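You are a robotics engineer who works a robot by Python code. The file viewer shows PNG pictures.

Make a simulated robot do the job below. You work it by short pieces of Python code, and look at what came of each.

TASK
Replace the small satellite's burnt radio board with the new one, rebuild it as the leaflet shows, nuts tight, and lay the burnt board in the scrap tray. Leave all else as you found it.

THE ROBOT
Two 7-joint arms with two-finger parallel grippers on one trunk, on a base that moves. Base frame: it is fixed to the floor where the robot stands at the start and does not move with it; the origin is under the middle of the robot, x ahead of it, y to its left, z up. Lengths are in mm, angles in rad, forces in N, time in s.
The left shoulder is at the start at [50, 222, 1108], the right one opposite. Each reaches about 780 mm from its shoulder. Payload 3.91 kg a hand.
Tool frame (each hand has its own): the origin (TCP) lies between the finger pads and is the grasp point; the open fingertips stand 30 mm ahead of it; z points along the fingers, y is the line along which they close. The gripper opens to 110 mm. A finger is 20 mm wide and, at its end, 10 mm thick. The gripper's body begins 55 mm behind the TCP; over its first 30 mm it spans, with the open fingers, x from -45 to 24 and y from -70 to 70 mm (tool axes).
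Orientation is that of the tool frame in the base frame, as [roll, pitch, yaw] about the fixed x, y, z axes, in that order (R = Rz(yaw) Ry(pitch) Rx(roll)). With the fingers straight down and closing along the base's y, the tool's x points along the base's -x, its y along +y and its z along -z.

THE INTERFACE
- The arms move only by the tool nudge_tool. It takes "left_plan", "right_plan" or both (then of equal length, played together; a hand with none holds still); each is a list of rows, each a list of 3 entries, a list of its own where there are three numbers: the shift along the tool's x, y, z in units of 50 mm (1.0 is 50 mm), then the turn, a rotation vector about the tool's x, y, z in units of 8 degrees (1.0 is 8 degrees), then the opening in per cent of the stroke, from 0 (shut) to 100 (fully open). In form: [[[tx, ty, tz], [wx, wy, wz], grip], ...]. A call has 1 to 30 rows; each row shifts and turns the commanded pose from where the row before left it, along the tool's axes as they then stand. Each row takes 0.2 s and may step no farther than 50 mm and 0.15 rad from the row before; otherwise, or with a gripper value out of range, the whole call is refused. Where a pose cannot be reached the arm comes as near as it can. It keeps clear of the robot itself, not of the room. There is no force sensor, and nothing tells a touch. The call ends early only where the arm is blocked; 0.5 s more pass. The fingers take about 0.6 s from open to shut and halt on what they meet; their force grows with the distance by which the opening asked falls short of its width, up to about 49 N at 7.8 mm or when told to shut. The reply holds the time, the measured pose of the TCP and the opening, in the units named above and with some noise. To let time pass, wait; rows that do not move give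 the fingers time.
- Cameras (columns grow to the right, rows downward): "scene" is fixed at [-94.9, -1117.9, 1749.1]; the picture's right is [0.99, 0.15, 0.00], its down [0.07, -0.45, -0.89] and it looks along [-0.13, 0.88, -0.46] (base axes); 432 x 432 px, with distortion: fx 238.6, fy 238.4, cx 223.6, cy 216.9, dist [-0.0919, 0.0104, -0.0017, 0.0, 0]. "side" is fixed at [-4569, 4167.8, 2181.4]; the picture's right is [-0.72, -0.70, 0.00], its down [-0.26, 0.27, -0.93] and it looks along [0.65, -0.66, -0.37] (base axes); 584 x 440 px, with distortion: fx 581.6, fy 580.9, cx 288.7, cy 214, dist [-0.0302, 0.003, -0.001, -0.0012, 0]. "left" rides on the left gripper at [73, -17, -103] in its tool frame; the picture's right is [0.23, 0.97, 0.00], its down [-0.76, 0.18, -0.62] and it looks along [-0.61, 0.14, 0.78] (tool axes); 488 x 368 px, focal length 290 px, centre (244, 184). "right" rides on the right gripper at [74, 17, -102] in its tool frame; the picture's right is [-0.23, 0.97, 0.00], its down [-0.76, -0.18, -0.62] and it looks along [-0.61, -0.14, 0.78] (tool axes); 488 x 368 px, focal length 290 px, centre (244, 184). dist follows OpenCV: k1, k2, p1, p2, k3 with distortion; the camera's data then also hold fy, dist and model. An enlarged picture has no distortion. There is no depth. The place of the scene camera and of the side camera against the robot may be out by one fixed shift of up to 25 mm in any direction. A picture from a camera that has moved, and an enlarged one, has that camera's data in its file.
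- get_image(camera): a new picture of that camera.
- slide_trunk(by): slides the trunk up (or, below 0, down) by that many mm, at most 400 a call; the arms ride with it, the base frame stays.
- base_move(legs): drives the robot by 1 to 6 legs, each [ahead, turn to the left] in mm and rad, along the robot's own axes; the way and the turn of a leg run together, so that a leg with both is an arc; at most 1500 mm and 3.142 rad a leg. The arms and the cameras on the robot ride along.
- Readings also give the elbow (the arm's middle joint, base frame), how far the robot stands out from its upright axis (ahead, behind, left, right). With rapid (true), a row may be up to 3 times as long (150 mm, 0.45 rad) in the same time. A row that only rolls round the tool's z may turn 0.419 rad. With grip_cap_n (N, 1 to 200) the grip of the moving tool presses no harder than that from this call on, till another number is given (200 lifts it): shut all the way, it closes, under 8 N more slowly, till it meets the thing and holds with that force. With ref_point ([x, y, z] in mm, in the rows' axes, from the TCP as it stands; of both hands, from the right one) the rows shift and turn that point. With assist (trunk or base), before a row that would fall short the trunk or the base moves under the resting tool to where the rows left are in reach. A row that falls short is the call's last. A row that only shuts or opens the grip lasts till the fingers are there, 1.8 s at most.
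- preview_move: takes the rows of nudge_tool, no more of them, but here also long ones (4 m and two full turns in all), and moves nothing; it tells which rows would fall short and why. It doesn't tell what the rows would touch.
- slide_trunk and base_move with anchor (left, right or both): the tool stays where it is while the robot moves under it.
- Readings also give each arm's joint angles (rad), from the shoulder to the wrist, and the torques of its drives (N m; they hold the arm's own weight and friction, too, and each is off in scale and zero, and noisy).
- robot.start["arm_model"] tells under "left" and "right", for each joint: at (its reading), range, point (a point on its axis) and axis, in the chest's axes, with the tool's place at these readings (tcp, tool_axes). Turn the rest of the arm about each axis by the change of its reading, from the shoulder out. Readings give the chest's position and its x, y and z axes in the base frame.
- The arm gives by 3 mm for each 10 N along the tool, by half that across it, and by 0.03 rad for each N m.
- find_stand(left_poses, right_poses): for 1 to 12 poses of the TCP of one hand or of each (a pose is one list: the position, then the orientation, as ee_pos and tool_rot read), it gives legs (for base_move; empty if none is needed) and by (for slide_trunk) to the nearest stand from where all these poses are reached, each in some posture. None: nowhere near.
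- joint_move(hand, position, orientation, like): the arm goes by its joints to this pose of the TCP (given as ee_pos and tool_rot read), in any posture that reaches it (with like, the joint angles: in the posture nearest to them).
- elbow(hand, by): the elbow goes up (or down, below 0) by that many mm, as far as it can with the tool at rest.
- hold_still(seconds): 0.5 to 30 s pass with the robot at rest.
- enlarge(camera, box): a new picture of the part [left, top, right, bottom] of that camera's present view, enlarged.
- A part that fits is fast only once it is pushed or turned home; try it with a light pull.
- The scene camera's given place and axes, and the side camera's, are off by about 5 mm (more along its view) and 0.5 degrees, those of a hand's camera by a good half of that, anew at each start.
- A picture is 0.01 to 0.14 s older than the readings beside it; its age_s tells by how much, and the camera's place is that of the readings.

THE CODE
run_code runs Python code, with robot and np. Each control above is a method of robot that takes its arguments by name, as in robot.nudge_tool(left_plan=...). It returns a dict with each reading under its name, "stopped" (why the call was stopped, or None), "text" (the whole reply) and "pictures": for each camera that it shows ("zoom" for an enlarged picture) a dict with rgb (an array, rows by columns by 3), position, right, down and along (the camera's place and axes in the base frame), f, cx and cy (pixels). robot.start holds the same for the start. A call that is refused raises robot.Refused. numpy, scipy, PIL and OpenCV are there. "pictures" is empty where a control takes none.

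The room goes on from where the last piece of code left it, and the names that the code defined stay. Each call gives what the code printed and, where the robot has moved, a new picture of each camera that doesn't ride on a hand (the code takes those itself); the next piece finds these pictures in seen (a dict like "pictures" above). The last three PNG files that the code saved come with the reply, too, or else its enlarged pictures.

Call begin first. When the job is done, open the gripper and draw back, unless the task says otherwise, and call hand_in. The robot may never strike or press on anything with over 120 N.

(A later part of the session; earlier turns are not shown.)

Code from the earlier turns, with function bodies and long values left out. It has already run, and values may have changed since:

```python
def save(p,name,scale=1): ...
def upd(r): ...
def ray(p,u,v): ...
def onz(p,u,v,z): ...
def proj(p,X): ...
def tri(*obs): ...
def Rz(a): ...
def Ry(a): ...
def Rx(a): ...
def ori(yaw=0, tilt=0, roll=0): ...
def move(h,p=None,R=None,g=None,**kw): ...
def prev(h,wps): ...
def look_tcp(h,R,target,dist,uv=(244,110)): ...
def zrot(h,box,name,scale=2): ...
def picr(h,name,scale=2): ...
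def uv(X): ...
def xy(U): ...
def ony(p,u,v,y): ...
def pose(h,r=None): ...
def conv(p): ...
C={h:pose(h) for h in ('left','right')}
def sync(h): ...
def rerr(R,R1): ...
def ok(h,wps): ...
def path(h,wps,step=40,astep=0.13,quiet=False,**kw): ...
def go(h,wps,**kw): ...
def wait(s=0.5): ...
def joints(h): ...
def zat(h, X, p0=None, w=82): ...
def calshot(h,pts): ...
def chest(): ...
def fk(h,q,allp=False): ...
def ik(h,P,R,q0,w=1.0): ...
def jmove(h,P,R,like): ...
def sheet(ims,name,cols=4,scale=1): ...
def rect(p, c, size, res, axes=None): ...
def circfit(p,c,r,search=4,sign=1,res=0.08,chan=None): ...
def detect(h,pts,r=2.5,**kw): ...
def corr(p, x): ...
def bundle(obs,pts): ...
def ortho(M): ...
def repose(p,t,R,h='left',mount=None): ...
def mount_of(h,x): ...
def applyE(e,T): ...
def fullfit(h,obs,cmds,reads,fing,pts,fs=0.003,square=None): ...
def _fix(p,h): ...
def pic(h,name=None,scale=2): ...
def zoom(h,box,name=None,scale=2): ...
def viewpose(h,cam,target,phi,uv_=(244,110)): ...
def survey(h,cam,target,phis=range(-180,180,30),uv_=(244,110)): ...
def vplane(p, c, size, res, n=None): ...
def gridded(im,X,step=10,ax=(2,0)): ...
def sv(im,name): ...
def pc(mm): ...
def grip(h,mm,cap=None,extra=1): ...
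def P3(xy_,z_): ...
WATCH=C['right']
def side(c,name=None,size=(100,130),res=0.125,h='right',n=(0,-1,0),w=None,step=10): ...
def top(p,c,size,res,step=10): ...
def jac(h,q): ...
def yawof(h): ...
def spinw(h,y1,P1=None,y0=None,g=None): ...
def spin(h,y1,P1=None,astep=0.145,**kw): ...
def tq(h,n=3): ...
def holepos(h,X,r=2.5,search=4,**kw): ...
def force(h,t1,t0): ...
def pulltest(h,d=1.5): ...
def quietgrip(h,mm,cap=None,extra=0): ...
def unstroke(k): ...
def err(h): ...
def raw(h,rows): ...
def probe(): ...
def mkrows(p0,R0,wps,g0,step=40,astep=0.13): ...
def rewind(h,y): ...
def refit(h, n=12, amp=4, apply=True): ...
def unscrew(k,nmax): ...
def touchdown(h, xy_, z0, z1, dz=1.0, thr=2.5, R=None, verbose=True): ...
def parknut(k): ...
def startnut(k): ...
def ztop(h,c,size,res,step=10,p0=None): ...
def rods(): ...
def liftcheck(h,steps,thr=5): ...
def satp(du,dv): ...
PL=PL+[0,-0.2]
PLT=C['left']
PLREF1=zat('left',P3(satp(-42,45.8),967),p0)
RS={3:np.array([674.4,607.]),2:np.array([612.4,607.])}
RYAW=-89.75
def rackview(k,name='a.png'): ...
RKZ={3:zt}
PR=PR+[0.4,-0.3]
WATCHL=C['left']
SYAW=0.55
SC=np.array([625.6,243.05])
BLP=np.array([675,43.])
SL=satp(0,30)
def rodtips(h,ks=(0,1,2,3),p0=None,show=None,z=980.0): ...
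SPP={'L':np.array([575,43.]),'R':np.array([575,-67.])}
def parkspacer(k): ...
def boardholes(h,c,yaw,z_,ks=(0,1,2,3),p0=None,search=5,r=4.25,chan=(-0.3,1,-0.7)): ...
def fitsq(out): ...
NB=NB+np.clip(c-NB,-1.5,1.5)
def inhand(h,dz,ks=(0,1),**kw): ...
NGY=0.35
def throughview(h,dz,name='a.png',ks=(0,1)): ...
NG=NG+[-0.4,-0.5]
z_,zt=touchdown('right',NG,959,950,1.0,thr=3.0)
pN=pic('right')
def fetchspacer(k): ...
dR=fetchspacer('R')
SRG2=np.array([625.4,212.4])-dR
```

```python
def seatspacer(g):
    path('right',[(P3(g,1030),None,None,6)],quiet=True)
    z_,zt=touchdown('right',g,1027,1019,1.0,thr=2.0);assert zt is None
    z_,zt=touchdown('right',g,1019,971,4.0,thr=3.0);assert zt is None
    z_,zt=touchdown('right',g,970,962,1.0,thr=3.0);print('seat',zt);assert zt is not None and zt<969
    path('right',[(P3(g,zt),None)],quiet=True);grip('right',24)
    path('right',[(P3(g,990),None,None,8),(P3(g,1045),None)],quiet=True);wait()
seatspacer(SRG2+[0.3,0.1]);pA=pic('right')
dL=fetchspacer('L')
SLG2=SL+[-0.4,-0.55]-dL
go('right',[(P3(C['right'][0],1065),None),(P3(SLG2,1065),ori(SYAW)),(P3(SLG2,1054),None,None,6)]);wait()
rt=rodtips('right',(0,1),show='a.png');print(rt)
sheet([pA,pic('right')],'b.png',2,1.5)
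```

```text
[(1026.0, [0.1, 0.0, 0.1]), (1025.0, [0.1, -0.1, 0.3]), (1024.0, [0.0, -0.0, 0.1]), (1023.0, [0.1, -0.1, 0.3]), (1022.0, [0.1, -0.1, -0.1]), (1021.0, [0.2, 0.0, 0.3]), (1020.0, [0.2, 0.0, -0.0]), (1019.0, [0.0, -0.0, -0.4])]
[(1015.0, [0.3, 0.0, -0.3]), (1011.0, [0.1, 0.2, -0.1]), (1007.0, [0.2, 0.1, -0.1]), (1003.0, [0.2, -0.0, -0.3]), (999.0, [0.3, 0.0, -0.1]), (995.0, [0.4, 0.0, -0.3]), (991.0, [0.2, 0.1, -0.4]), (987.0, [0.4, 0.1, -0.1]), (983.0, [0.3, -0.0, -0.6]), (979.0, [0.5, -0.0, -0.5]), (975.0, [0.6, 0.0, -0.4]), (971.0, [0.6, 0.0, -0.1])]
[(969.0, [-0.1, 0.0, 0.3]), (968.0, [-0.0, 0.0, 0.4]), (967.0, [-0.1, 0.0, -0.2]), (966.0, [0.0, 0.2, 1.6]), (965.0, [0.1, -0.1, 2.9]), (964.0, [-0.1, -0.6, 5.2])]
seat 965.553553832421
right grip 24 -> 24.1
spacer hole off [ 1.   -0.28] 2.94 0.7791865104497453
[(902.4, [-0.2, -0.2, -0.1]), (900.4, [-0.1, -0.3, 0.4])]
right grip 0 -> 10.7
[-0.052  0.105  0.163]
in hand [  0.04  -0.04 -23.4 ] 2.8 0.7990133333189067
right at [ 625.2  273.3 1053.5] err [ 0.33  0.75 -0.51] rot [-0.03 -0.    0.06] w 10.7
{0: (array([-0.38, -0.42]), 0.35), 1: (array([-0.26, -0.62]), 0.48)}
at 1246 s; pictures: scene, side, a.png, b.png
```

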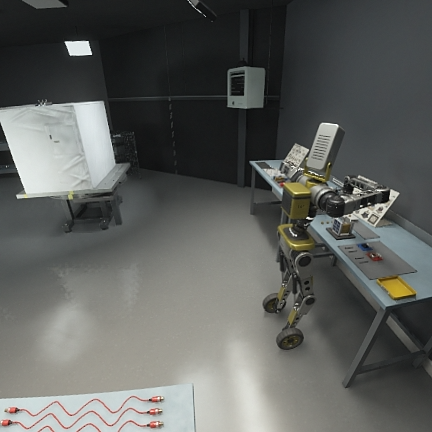

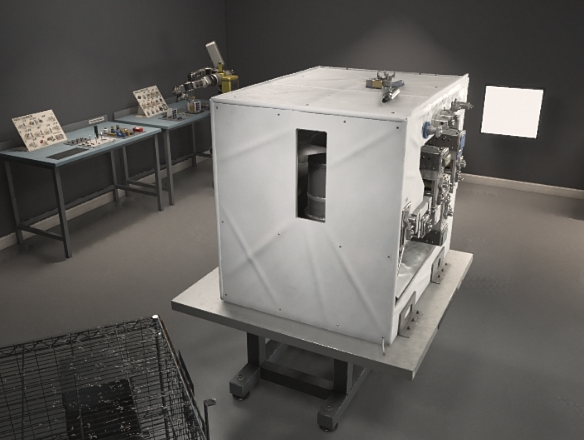

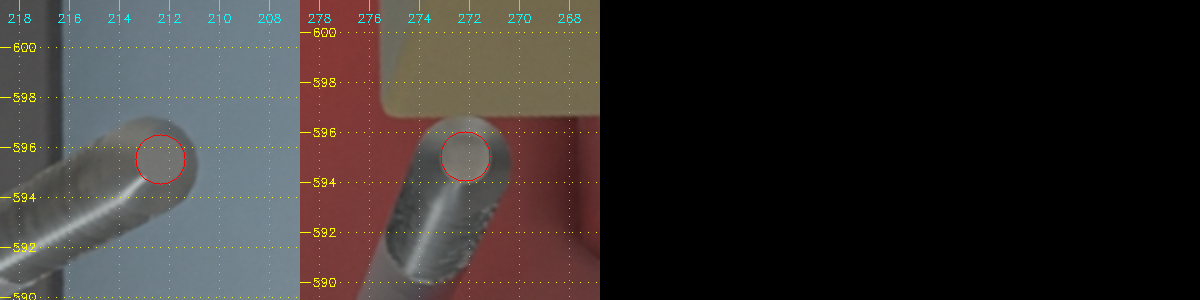

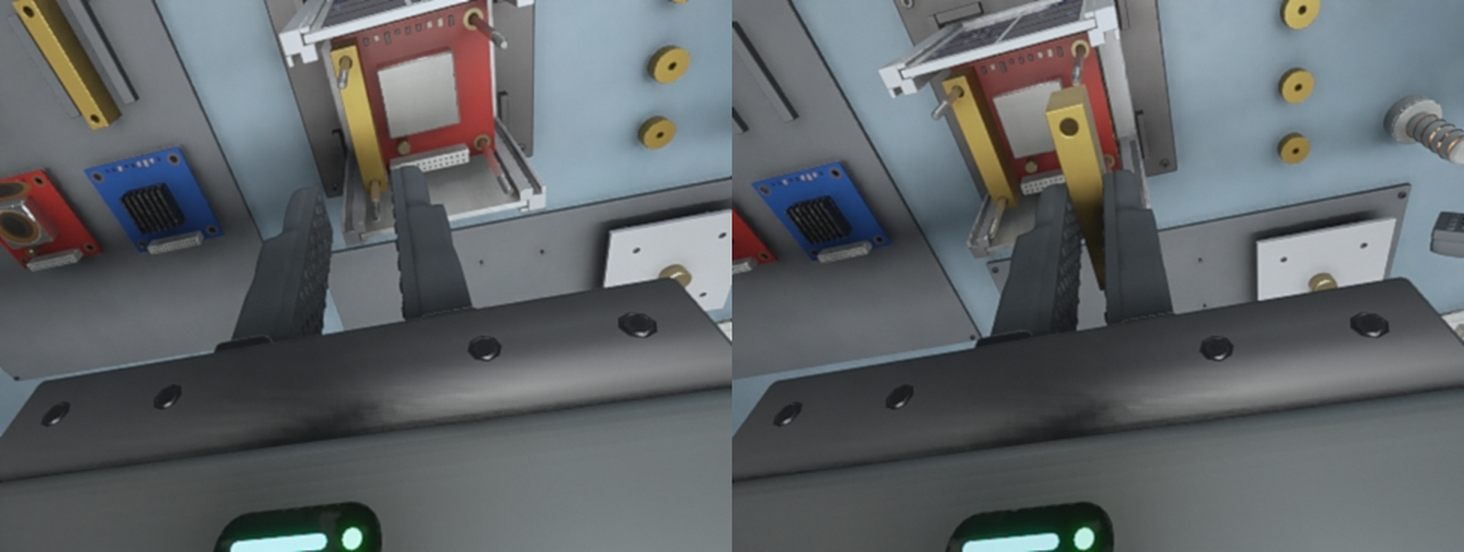

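```python
seatspacer(SLG2+[0.1,0]);pA=pic('right')
s0=side(P3(satp(0,36),935),None,(60,110),0.12,h='left',n=(0,1,0),step=5)
go('right',[(P3(C['right'][0],1050),None,pc(46)),(P3(BLP,1050),ori(0.3)),(P3(BLP,930),None,None,30),(P3(BLP,910),None,None,8)],quiet=True);wait()
c,y=fitsq(boardholes('right',BLP,0.3,865.6,ks=(0,1),search=3,chan=(1,0.5,-1.5)))
g=BLP+np.clip(c-BLP,-1.5,1.5)
z_,zt=touchdown('right',g,901.8,897.8,2.0);assert zt is None
t0=tq('right');grip('right',0,30,2);print(force('right',tq('right'),t0))
path('right',[(P3(g,903),None,None,3),(P3(g,960),None,None,15)]);wait()
dB,yB=inhand('right',32.1,chan=(1,0.5,-1.5))
BG=SC+[-0.35,-0.55]-dB
go('right',[(P3(g,1050),None),(P3(BG,1050),ori(0.65-yB)),(P3(BG,1030),None,None,10),(P3(BG,1016.5),None,None,5)]);wait()
throughview('right',32.1);sheet([pA,s0],'b.png',2)
```

```text
[(1026.0, [0.3, 0.1, -0.0]), (1025.0, [0.1, -0.1, -0.6]), (1024.0, [0.4, -0.1, -0.3]), (1023.0, [0.2, -0.1, 0.1]), (1022.0, [0.3, -0.1, -0.0]), (1021.0, [0.1, -0.2, 0.2]), (1020.0, [0.3, -0.0, -0.0]), (1019.0, [0.2, -0.0, 0.4])]
[(1015.0, [0.1, 0.0, 0.2]), (1011.0, [0.2, 0.2, 0.3]), (1007.0, [0.2, 0.0, 0.4]), (1003.0, [0.2, 0.1, 0.3]), (999.0, [0.4, 0.1, -0.1]), (995.0, [0.2, -0.0, 0.2]), (991.0, [0.3, 0.1, 0.2]), (987.0, [0.3, -0.0, 0.5]), (983.0, [0.4, 0.0, 0.1]), (979.0, [0.5, 0.0, 0.3]), (975.0, [0.4, 0.1, 0.1]), (971.0, [0.4, 0.0, 0.1])]
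[(969.0, [0.1, 0.1, 0.0]), (968.0, [0.1, 0.2, -0.2]), (967.0, [0.3, 0.0, -0.1]), (966.0, [0.4, 0.0, 2.2]), (965.0, [0.4, 1.1, 3.5])]
seat 966.062918215237
right grip 24 -> 24.0
0 [645.16  13.08 865.6 ] 4.25 0.82
1 [644.84  72.78 865.6 ] 4.25 0.79
centre [675.    43.09] yaw 0.3 scale 0.995
[(899.8, [0.1, -0.1, 0.0]), (897.8, [0.1, -0.0, -0.2])]
right grip 0 -> 30.6
[-0.008 -0.054 -0.027]
right at [675.1  43.4 959.6] err [ 0.07  0.38 -0.44] rot [ 0.1  -0.    0.17] w 30.6
0 [645.32  12.98 927.94] 4.25 0.8
1 [644.95  72.74 927.94] 4.25 0.77
centre [675.13  43.04] yaw 0.35 scale 0.996
in hand [ 0.15 -0.03] 0.06
right at [ 625.5  244.  1017.3] err [0.36 1.43 0.78] rot [ 0.1   0.06 -0.  ] w 30.6
at 1310 s; pictures: scene, side, a.png, b.png
```

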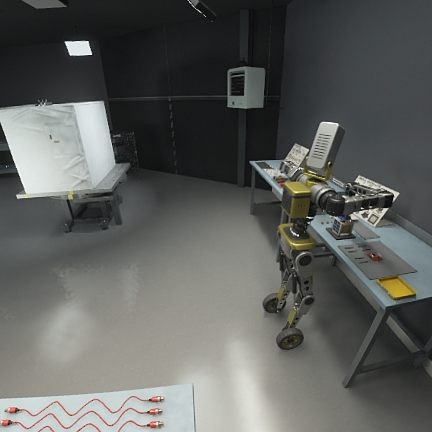

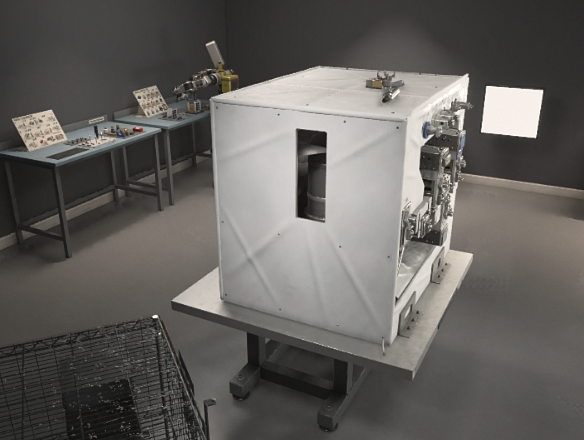

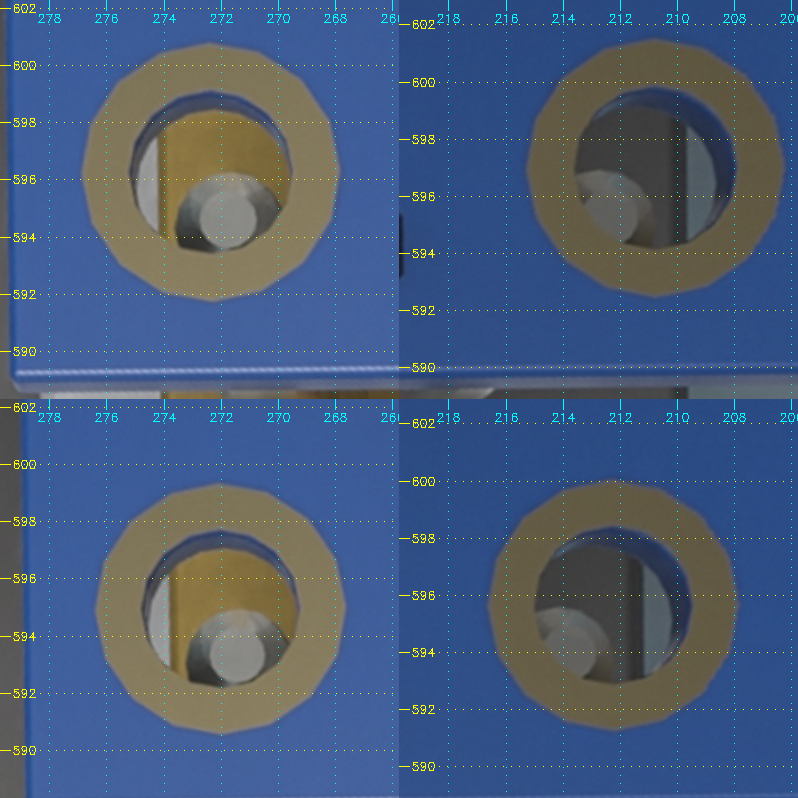

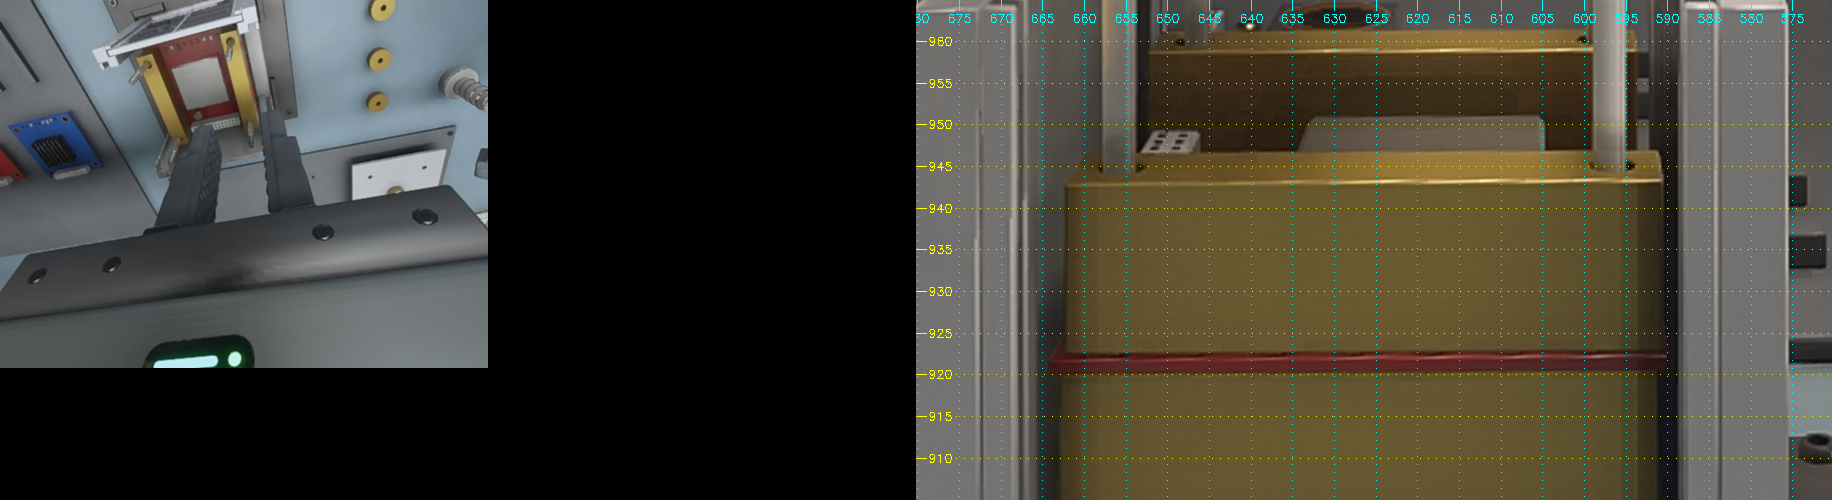

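```python
BG=BG+[-0.3,-0.1]
z_,zt=touchdown('right',BG,1016,1008,1.0,thr=2.0);assert zt is None
z_,zt=touchdown('right',BG,1008,984,4.0,thr=3.0);assert zt is None
z_,zt=touchdown('right',BG,981,972,1.0,thr=3.0);print(zt);assert zt is not None and zt<979
path('right',[(P3(BG,zt),None)],quiet=True);grip('right',46)
path('right',[(P3(BG,1005),None,None,8),(P3(BG,1050),None,pc(90))]);wait()
sv(ztop('right',P3(SC,945.4),110,0.13,10)[0],'b.png')
side(P3(satp(0,30),935),'a.png',(110,130),0.14,h='left',n=(0,1,0),step=5)
go('right',[([600,40,1100],ori(0),100),(WATCH[0]+[0,0,60],WATCH[1]),(WATCH[0],WATCH[1])]);joints('right')
```

```text
[(1015.0, [0.3, 0.0, 0.0]), (1014.0, [0.1, -0.0, -0.1]), (1013.0, [0.1, 0.1, 0.0]), (1012.0, [0.3, 0.0, -0.1]), (1011.0, [0.2, 0.0, -0.2]), (1010.0, [0.3, -0.1, -0.0]), (1009.0, [0.2, 0.0, -0.1]), (1008.0, [0.1, 0.1, -0.5])]
[(1004.0, [0.0, 0.1, 0.0]), (1000.0, [0.2, 0.2, -0.2]), (996.0, [0.2, 0.1, 0.1]), (992.0, [0.4, 0.1, 0.2]), (988.0, [0.3, 0.1, 0.0]), (984.0, [0.4, 0.1, -0.2])]
[(980.0, [-0.0, -0.0, -0.2]), (979.0, [0.1, 0.0, -0.2]), (978.0, [0.0, -0.1, -0.0]), (977.0, [0.3, -0.2, 1.4]), (976.0, [-0.1, -0.2, 2.9]), (975.0, [-0.2, -0.6, 5.3])]
976.5813586229748
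right grip 46 -> 45.9
right at [ 623.4  241.6 1049.7] err [-1.4  -0.78 -0.32] rot [ 0.04 -0.    0.06] w 89.7
right at [ 568.2   36.7 1006.9] err [-0.45  0.53  0.39] rot [ 0.06 -0.45  0.26] w 109.8
right [0.618, 1.353, -1.611, 2.225, 0.841, 0.667, -2.545] elbow [ 369. -337. 1160.]
at 1354 s; pictures: scene, side, b.png, a.png
```

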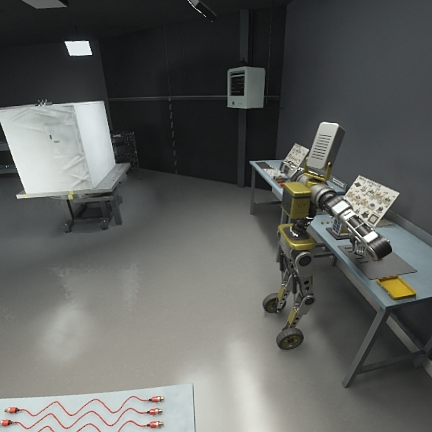

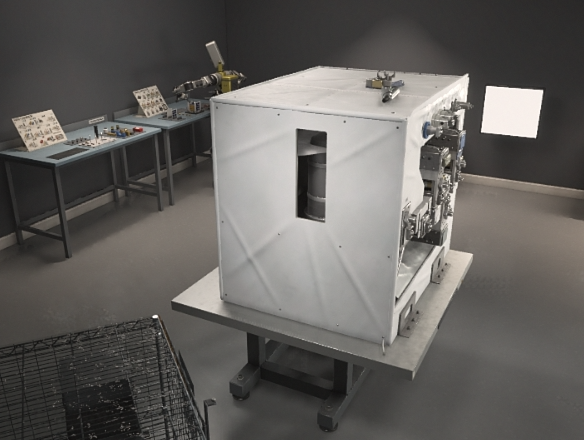

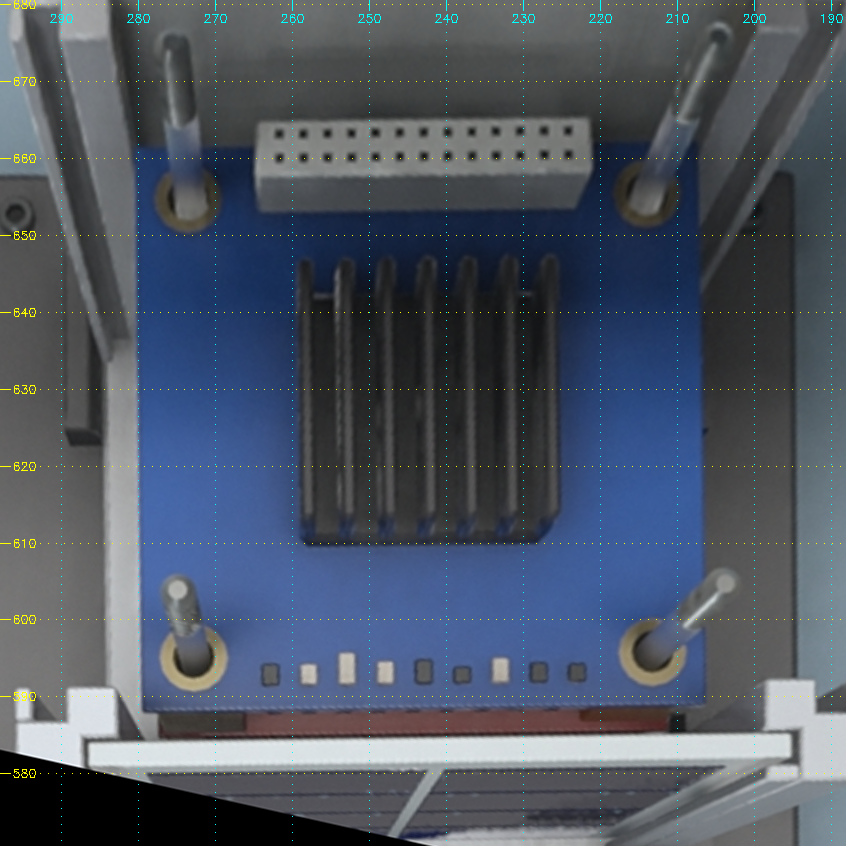

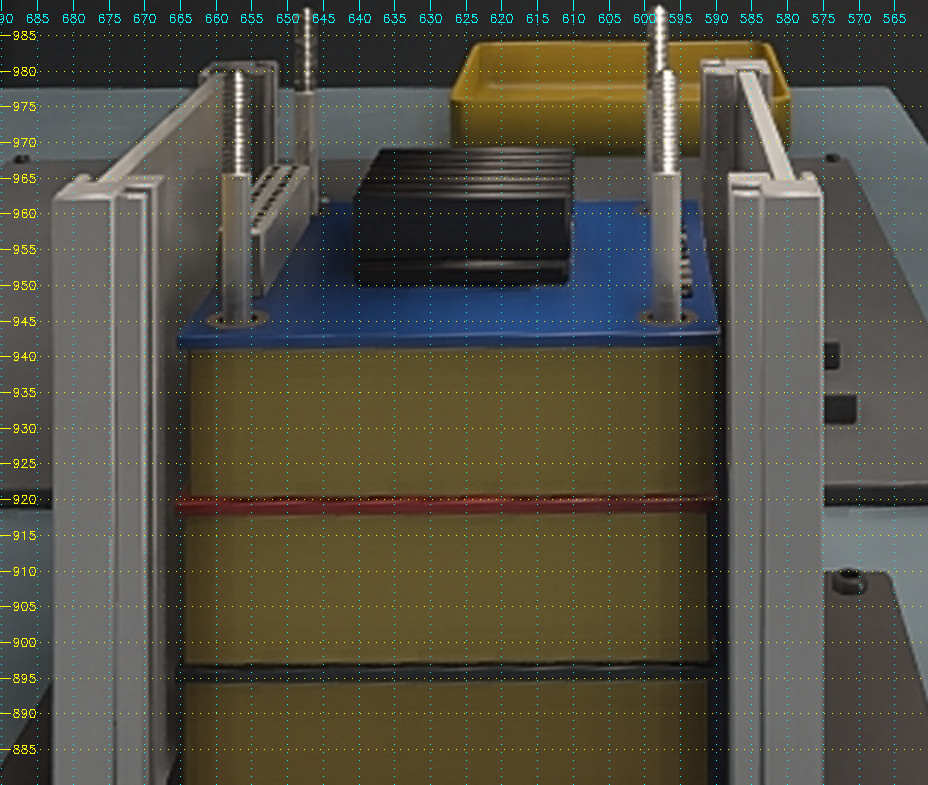

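```python
go('left',[(WATCHL[0]+[0,0,50],WATCHL[1]),([600,480,1080],ori(-80),pc(16))]);joints('left')
refit('left',14)
def fetchpanel(k):
    go('left',[(P3(C['left'][0],1080),None,pc(16)),(P3(RS[k],1080),ori(RYAW)),(P3(RS[k],990),None,None,20)],quiet=True);wait()
    im=ztop('left',P3(RS[k],953),(30,100),0.1,5)[0]
    return im
sv(fetchpanel(3),'a.png');print(RS,RKZ)
```

```text
left at [ 601.   479.9 1081.6] err [ 0.96 -0.07  1.61] rot [ 0.05 -0.06  0.12] w 34.4
left [1.157, 1.335, -0.949, 2.222, 1.625, -1.801, -0.534] elbow [ 404.  680. 1202.]
left offset [-0.89 -0.39 -0.68] sd [0.64 0.54 0.86] rot [ 0.11 -0.01  0.06] sd [0.12 0.19 0.14]
{3: array([673.65, 607.  ]), 2: array([611.7, 607. ])} {3: np.float64(964.0965219514951), 2: np.float64(963.7892105392475)}
at 1376 s; pictures: scene, side, a.png
```

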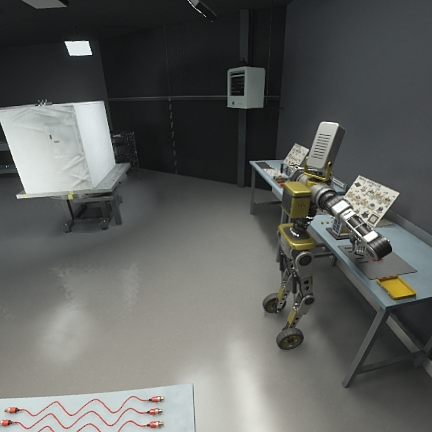

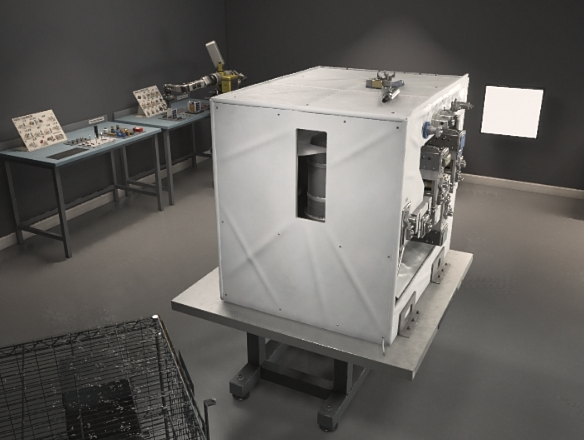

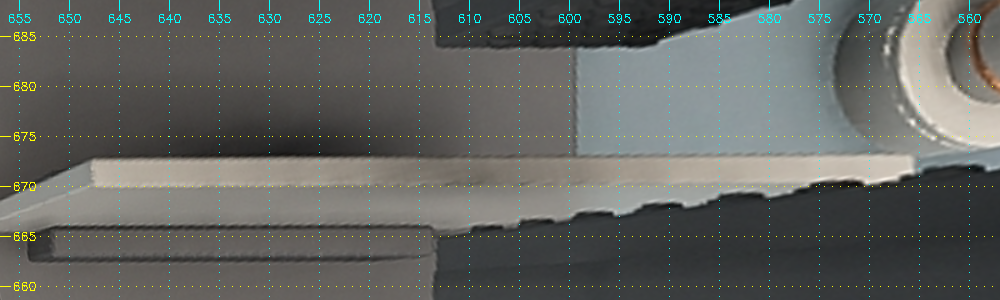

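```python
def takepanel(g,z_):
    path('left',[(P3(g,z_+6),None,None,6),(P3(g,z_),None,None,3)],quiet=True);wait();t0=tq('left')
    grip('left',0,35,2);print(force('left',tq('left'),t0))
    liftcheck('left',[2,6,14,24,32],thr=4)
    path('left',[(P3(g,1105),None,None,20)],quiet=True)
def panelview(dv,name='a.png'):
    p0=pic('left');zb=C['left'][0][2]-108;ims=[]
    X=P3(satp(-41,dv),967);z1=zat('left',X,p0)
    for zz in (967,zb):
        im,XX=rect(z1,P3(X,zz),(16,20),0.03);ims.append(gridded(im,XX,1,ax=(0,1)))
    sheet(ims,name,2);return p0
takepanel(np.array([672.9,606.7]),963.5)
PLG=PLT[0][:2]+[-0.6,-0.3]
go('left',[([620,450,1105],ori(-45)),(P3(PLG,1105),ori(SYAW)),(P3(PLG,1088),None,None,8),(P3(PLG,1078),None,None,4)]);wait()
panelview(45.8);side(P3(PL,970),'b.png',(30,110),0.1,step=5);
im,XX=rect(PLREF1,P3(satp(-41,45.8),967),(16,20),0.03);sv(gridded(im,XX,1,ax=(0,1)),'c.png')
```

```text
left grip 0 -> 1.9
[0.167 0.191 0.134]
[(2, [0.1, -0.1, -0.5]), (6, [-0.1, -0.0, -0.4]), (14, [-0.3, -0.3, -0.1]), (24, [-0.2, 0.0, -0.4]), (32, [-0.1, 0.0, -0.1])]
left at [ 624.8  287.8 1077.7] err [-0.06 -0.33 -0.29] rot [ 0.03  0.15 -0.44] w 1.9
at 1398 s; pictures: scene, side, a.png, b.png, c.png
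```

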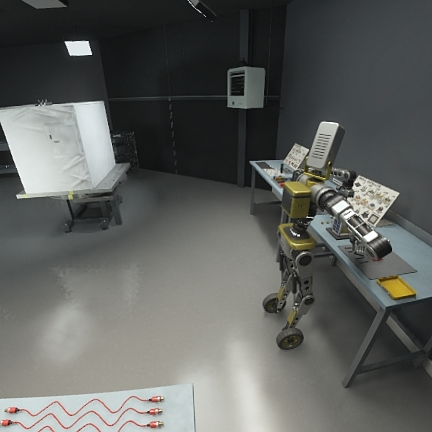

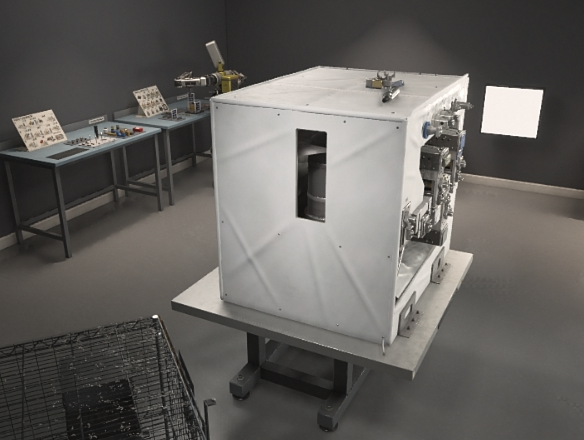

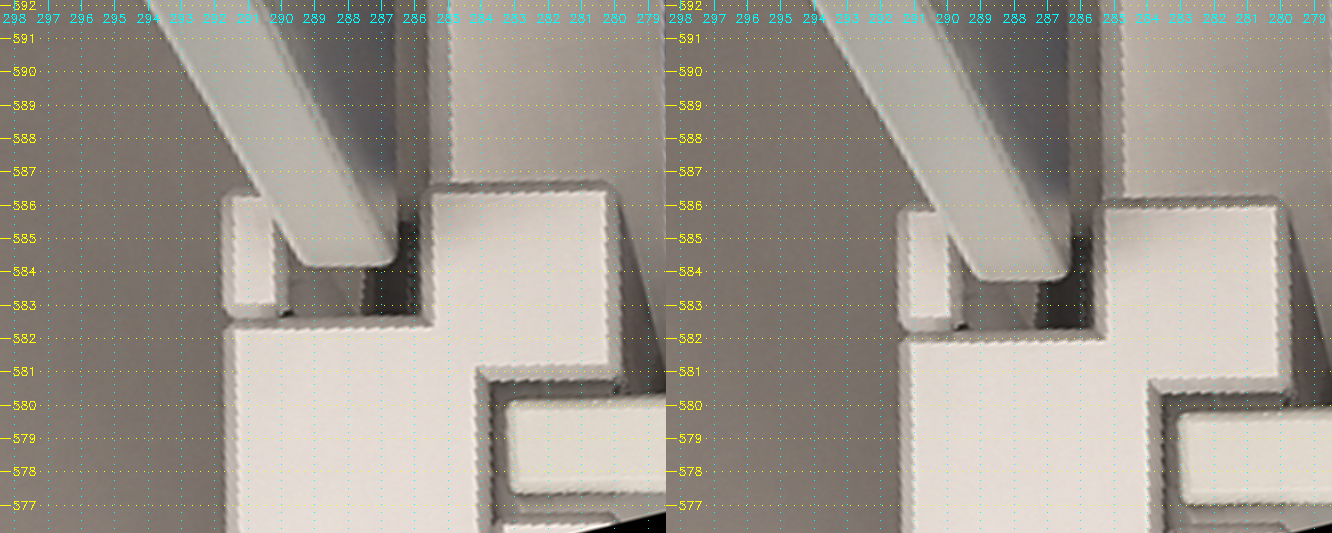

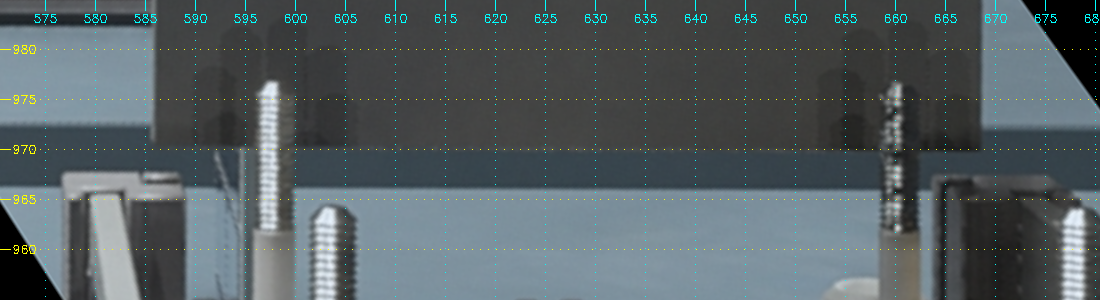

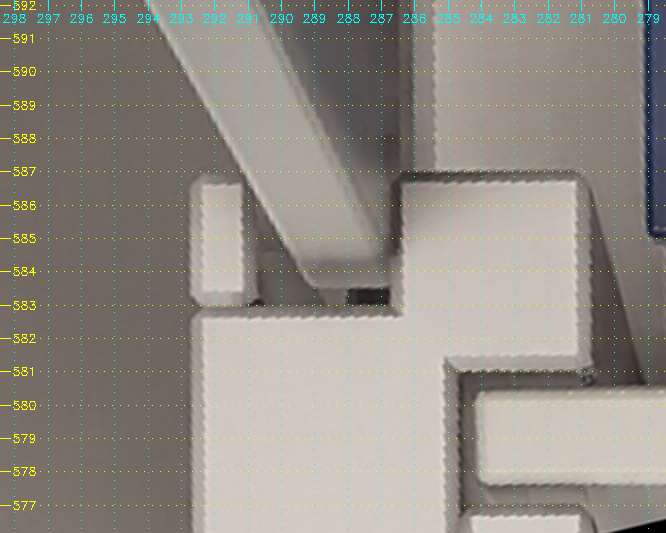

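```python
rt=rodtips('left',show='b.png');print(rt)
z_,zt=touchdown('left',PLG,1077,1070,0.7,thr=1.8);print(z_,zt)
panelview(45.8);
```

```text
{0: (array([-0.18, -0.3 ]), 0.5), 1: (array([-0.54, -0.7 ]), 0.75), 2: (array([-0.82, -0.26]), 0.62), 3: (array([-0.42,  0.14]), 0.38)}
[(1076.3, [-0.1, 0.1, 0.4]), (1075.6, [-0.1, 0.1, 0.0]), (1074.9, [0.1, 0.0, -0.1]), (1074.2, [-0.3, 0.0, 0.1]), (1073.5, [0.1, 0.1, 0.1]), (1072.8, [0.0, 0.1, 0.4]), (1072.1, [0.0, 0.1, 0.4]), (1071.4, [0.1, 0.2, -0.0]), (1070.7, [0.1, 0.1, 0.1]), (1070.0, [0.0, 0.0, 0.6])]
1069.9999999999995 None
at 1413 s; pictures: scene, side, b.png, a.png
```

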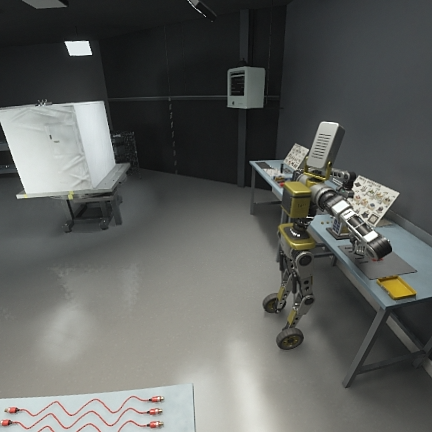

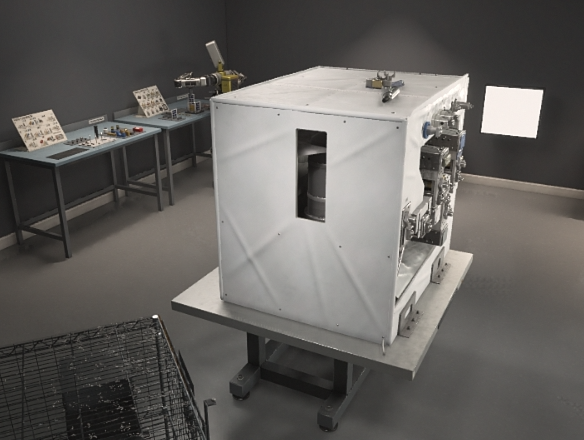

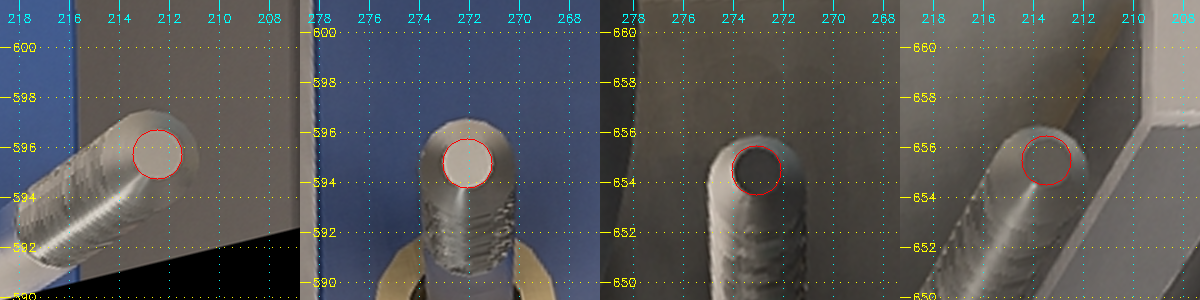

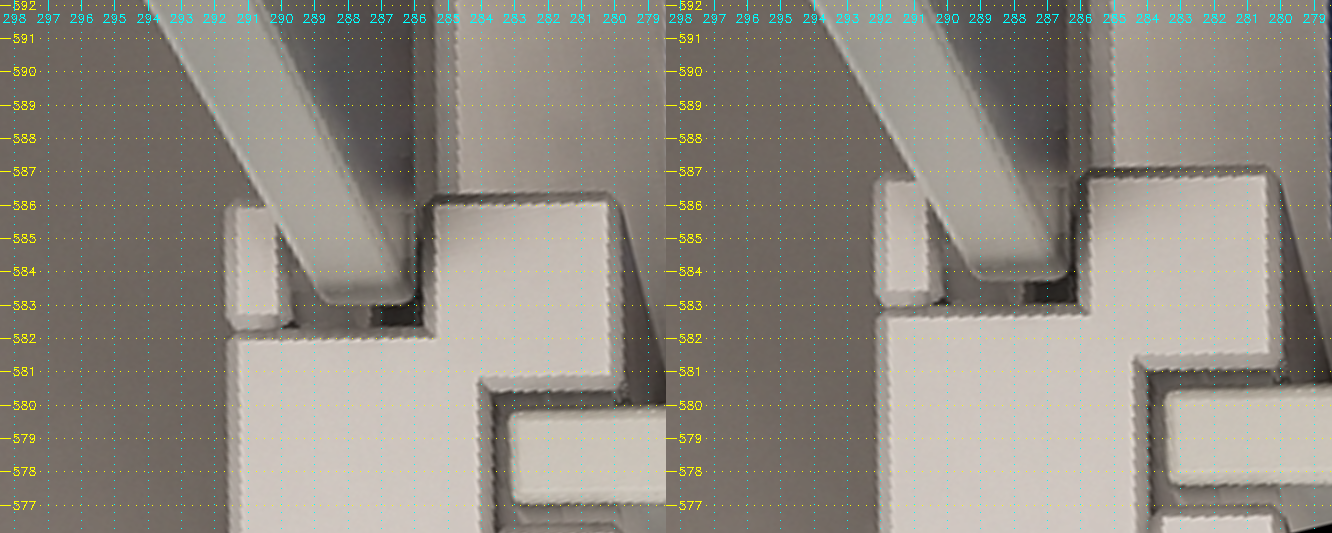

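```python
def seatpanel(g,R):
    z_,zt=touchdown('left',g,1068,984,6.0,thr=3.5,R=R);assert zt is None
    z_,zt=touchdown('left',g,982,973,1.0,thr=3.0);print('seat',zt);assert zt is not None and zt<980
    path('left',[(P3(g,zt),None)],quiet=True);grip('left',16)
    path('left',[(P3(g,1005),None,None,8),(P3(g,1060),None)],quiet=True);wait()
seatpanel(PLG,ori(0.8))
pic('left','b.png');side(P3(PL,965),'c.png',(30,110),0.1,step=5)
sv(fetchpanel(2),'a.png')
```

```text
[(1062.0, [-0.1, 0.1, 0.1]), (1056.0, [0.1, 0.0, -0.3]), (1050.0, [0.3, 0.0, 0.4]), (1044.0, [0.3, 0.1, -0.4]), (1038.0, [0.2, 0.1, -0.2]), (1032.0, [0.3, 0.1, -0.4]), (1026.0, [0.5, 0.2, -0.8]), (1020.0, [0.4, 0.1, -0.0]), (1014.0, [0.5, 0.1, -0.2]), (1008.0, [0.5, 0.1, -0.7]), (1002.0, [0.6, 0.3, -0.7]), (996.0, [0.5, 0.2, -0.6]), (990.0, [0.8, 0.1, -1.0]), (984.0, [0.8, 0.3, -0.9])]
[(981.0, [-0.3, -1.5, 0.7]), (980.0, [-0.4, -2.0, -0.1]), (979.0, [-0.4, -1.9, 0.0]), (978.0, [-0.3, -2.2, -0.1]), (977.0, [-0.2, -2.0, -0.2]), (976.0, [-0.5, -1.9, 3.0]), (975.0, [-0.5, -1.7, 6.7])]
seat 977.0037663035199
left grip 16 -> 15.7
at 1456 s; pictures: scene, side, b.png, c.png, a.png
```

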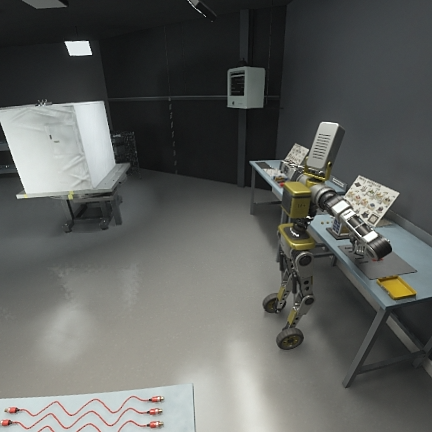

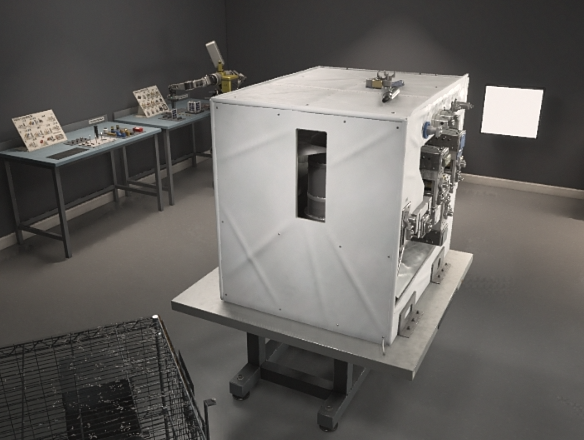

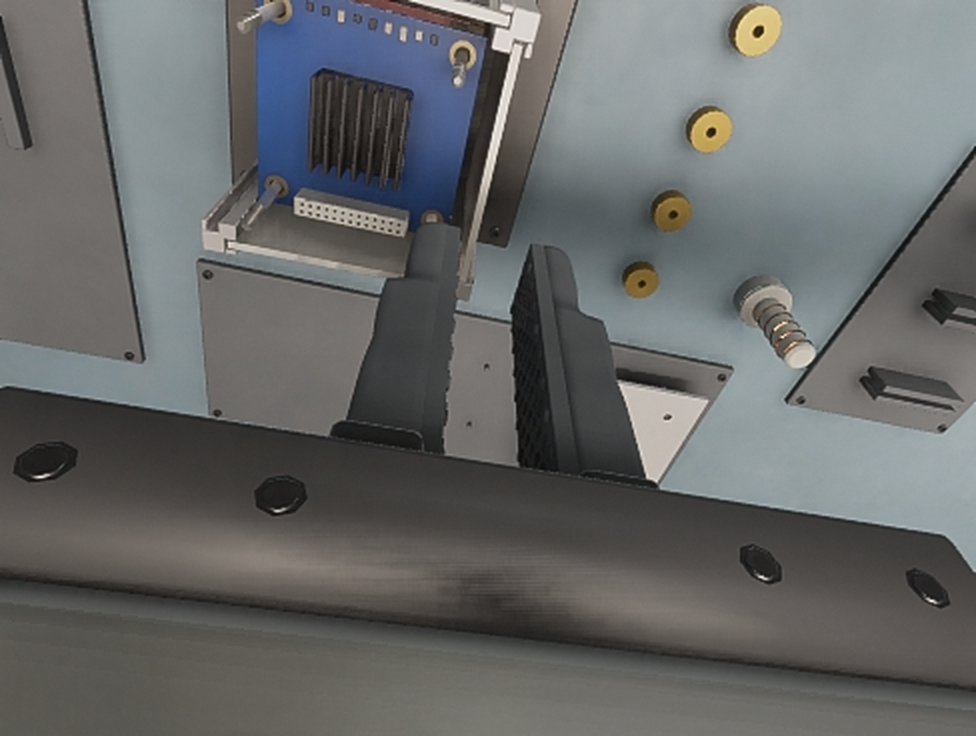

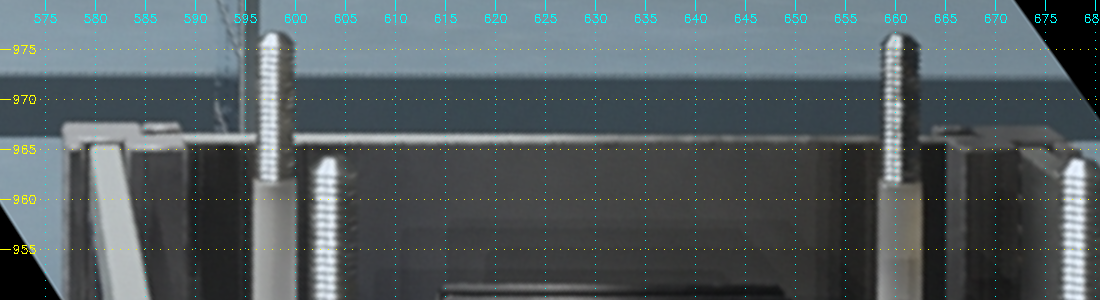

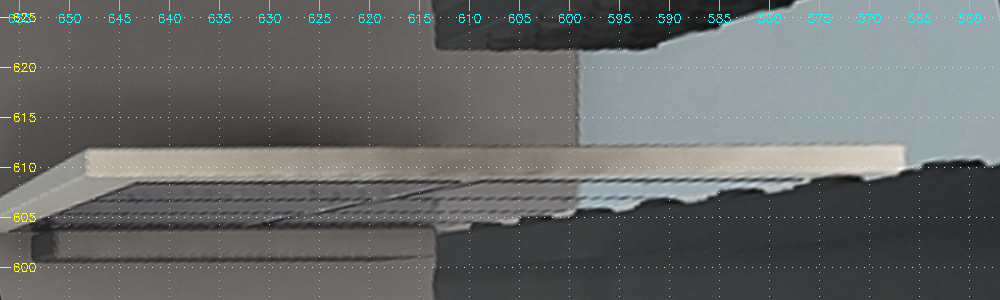

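```python
takepanel(np.array([610.9,607.2]),963.5)
PRG=satp(0,-45.8)+[-0.3,-0.3]
go('left',[([620,450,1110],ori(-45)),(P3(PRG,1110),ori(0.8)),(P3(PRG,1088),None,None,8),(P3(PRG,1078),None,None,4)]);wait()
panelview(-45.8);side(P3(PR,970),'b.png',(30,110),0.1,step=5);
print(rodtips('left',show='c.png'),PRG)
```

```text
left grip 0 -> 1.9
[-0.222 -0.072  0.118]
[(2, [0.3, -0.1, -0.5]), (6, [-0.0, -0.2, 0.1]), (14, [0.0, -0.2, 0.3]), (24, [0.1, -0.2, 0.4]), (32, [0.0, 0.1, 0.2])]
left at [ 625.4  196.9 1079.3] err [-0.4  -0.08  1.33] rot [-0.21  0.09 -0.21] w 1.9
{0: (array([-0.7 , -0.98]), 0.48), 1: (array([-0.78, -1.3 ]), 0.65), 2: (array([-1.1, -1.1]), 0.39), 3: (array([-0.14, -1.82]), 0.24)} [625.74  196.952]
at 1477 s; pictures: scene, side, a.png, b.png, c.png
```

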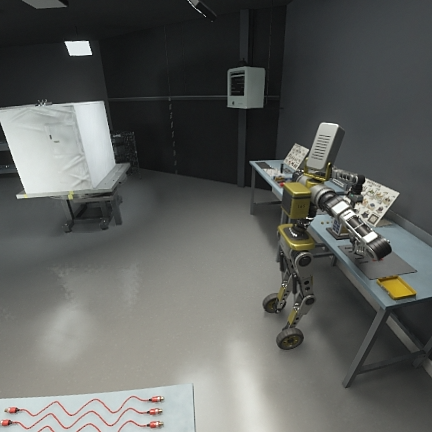

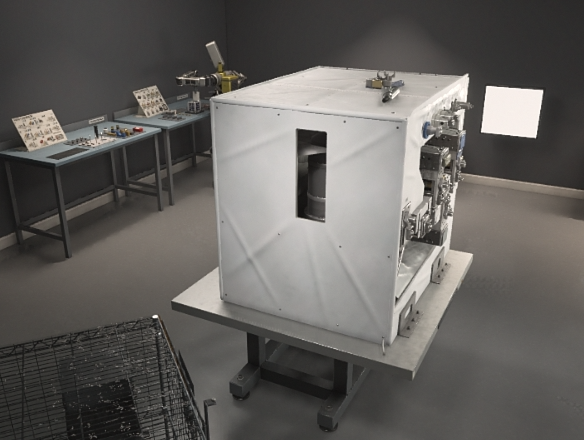

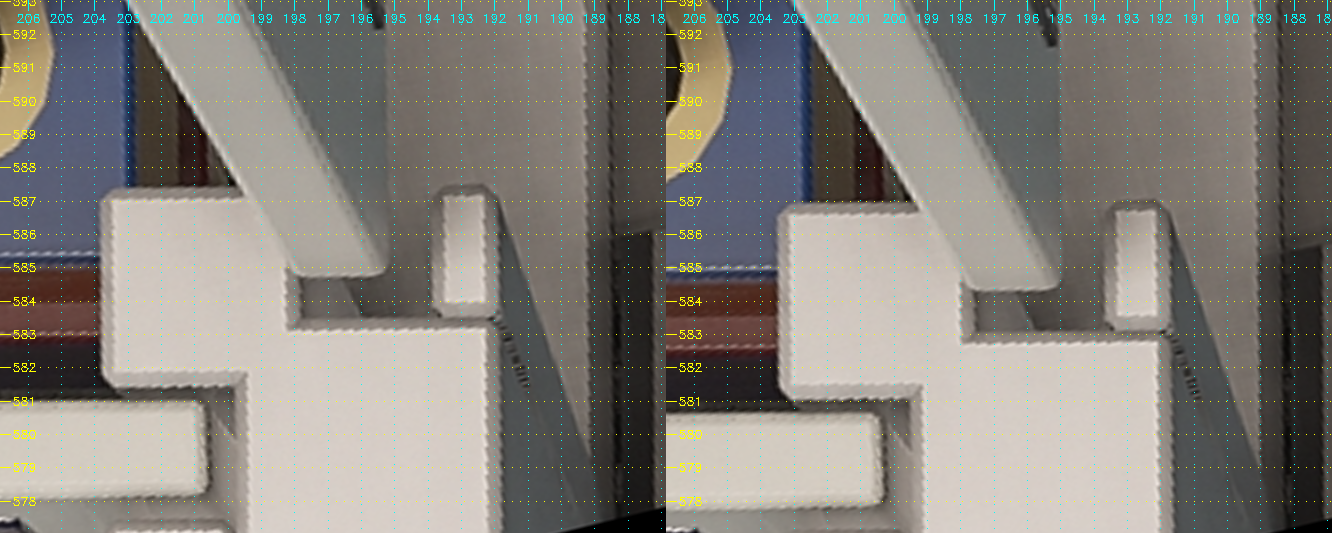

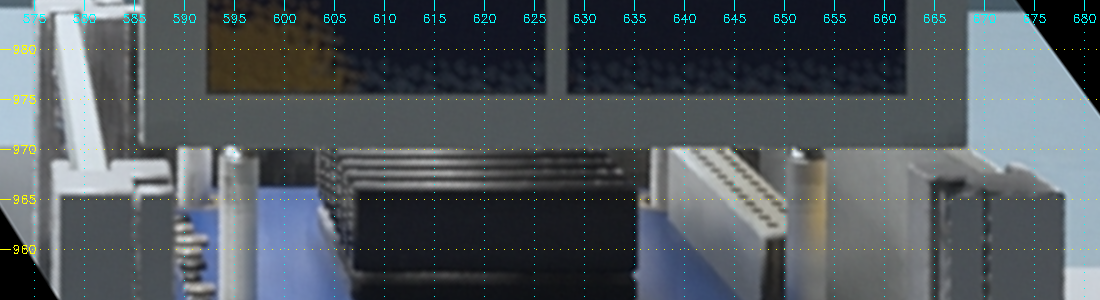

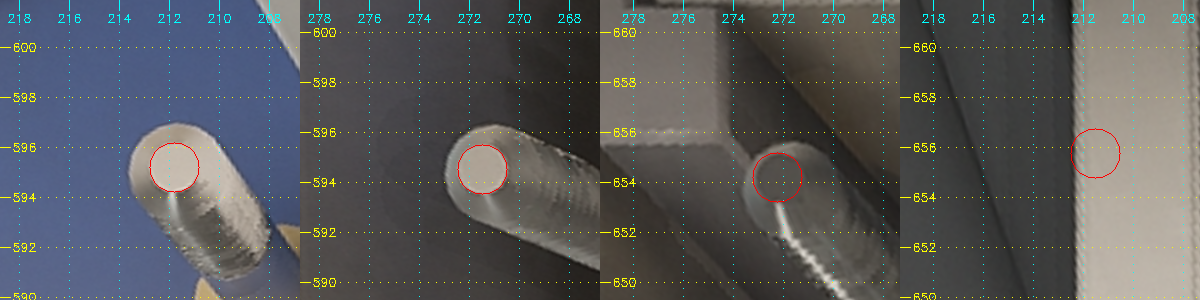

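```python
PRG=PRG+[0.15,-0.65]
path('left',[(P3(PRG,1076.5),ori(0.7))]);wait();panelview(-45.8,'b.png')
z_,zt=touchdown('left',PRG,1076.5,1070,0.7,thr=1.8);print(z_,zt)
panelview(-45.8);
```

```text
left at [ 625.3  196.7 1078.3] err [-0.57  0.42  1.83] rot [-0.21  0.09 -0.1 ] w 1.9
[(1075.8, [0.1, 0.1, -0.5]), (1075.1, [-0.0, 0.0, -0.4]), (1074.4, [-0.0, 0.1, -0.2]), (1073.7, [-0.1, 0.0, -0.2]), (1073.0, [-0.1, -0.0, -0.3]), (1072.3, [-0.1, -0.1, -0.3]), (1071.6, [-0.1, -0.0, -0.7]), (1070.9, [0.1, 0.0, -0.6]), (1070.2, [-0.0, 0.0, -0.5])]
1070.1999999999996 None
at 1493 s; pictures: scene, side, b.png, a.png
```

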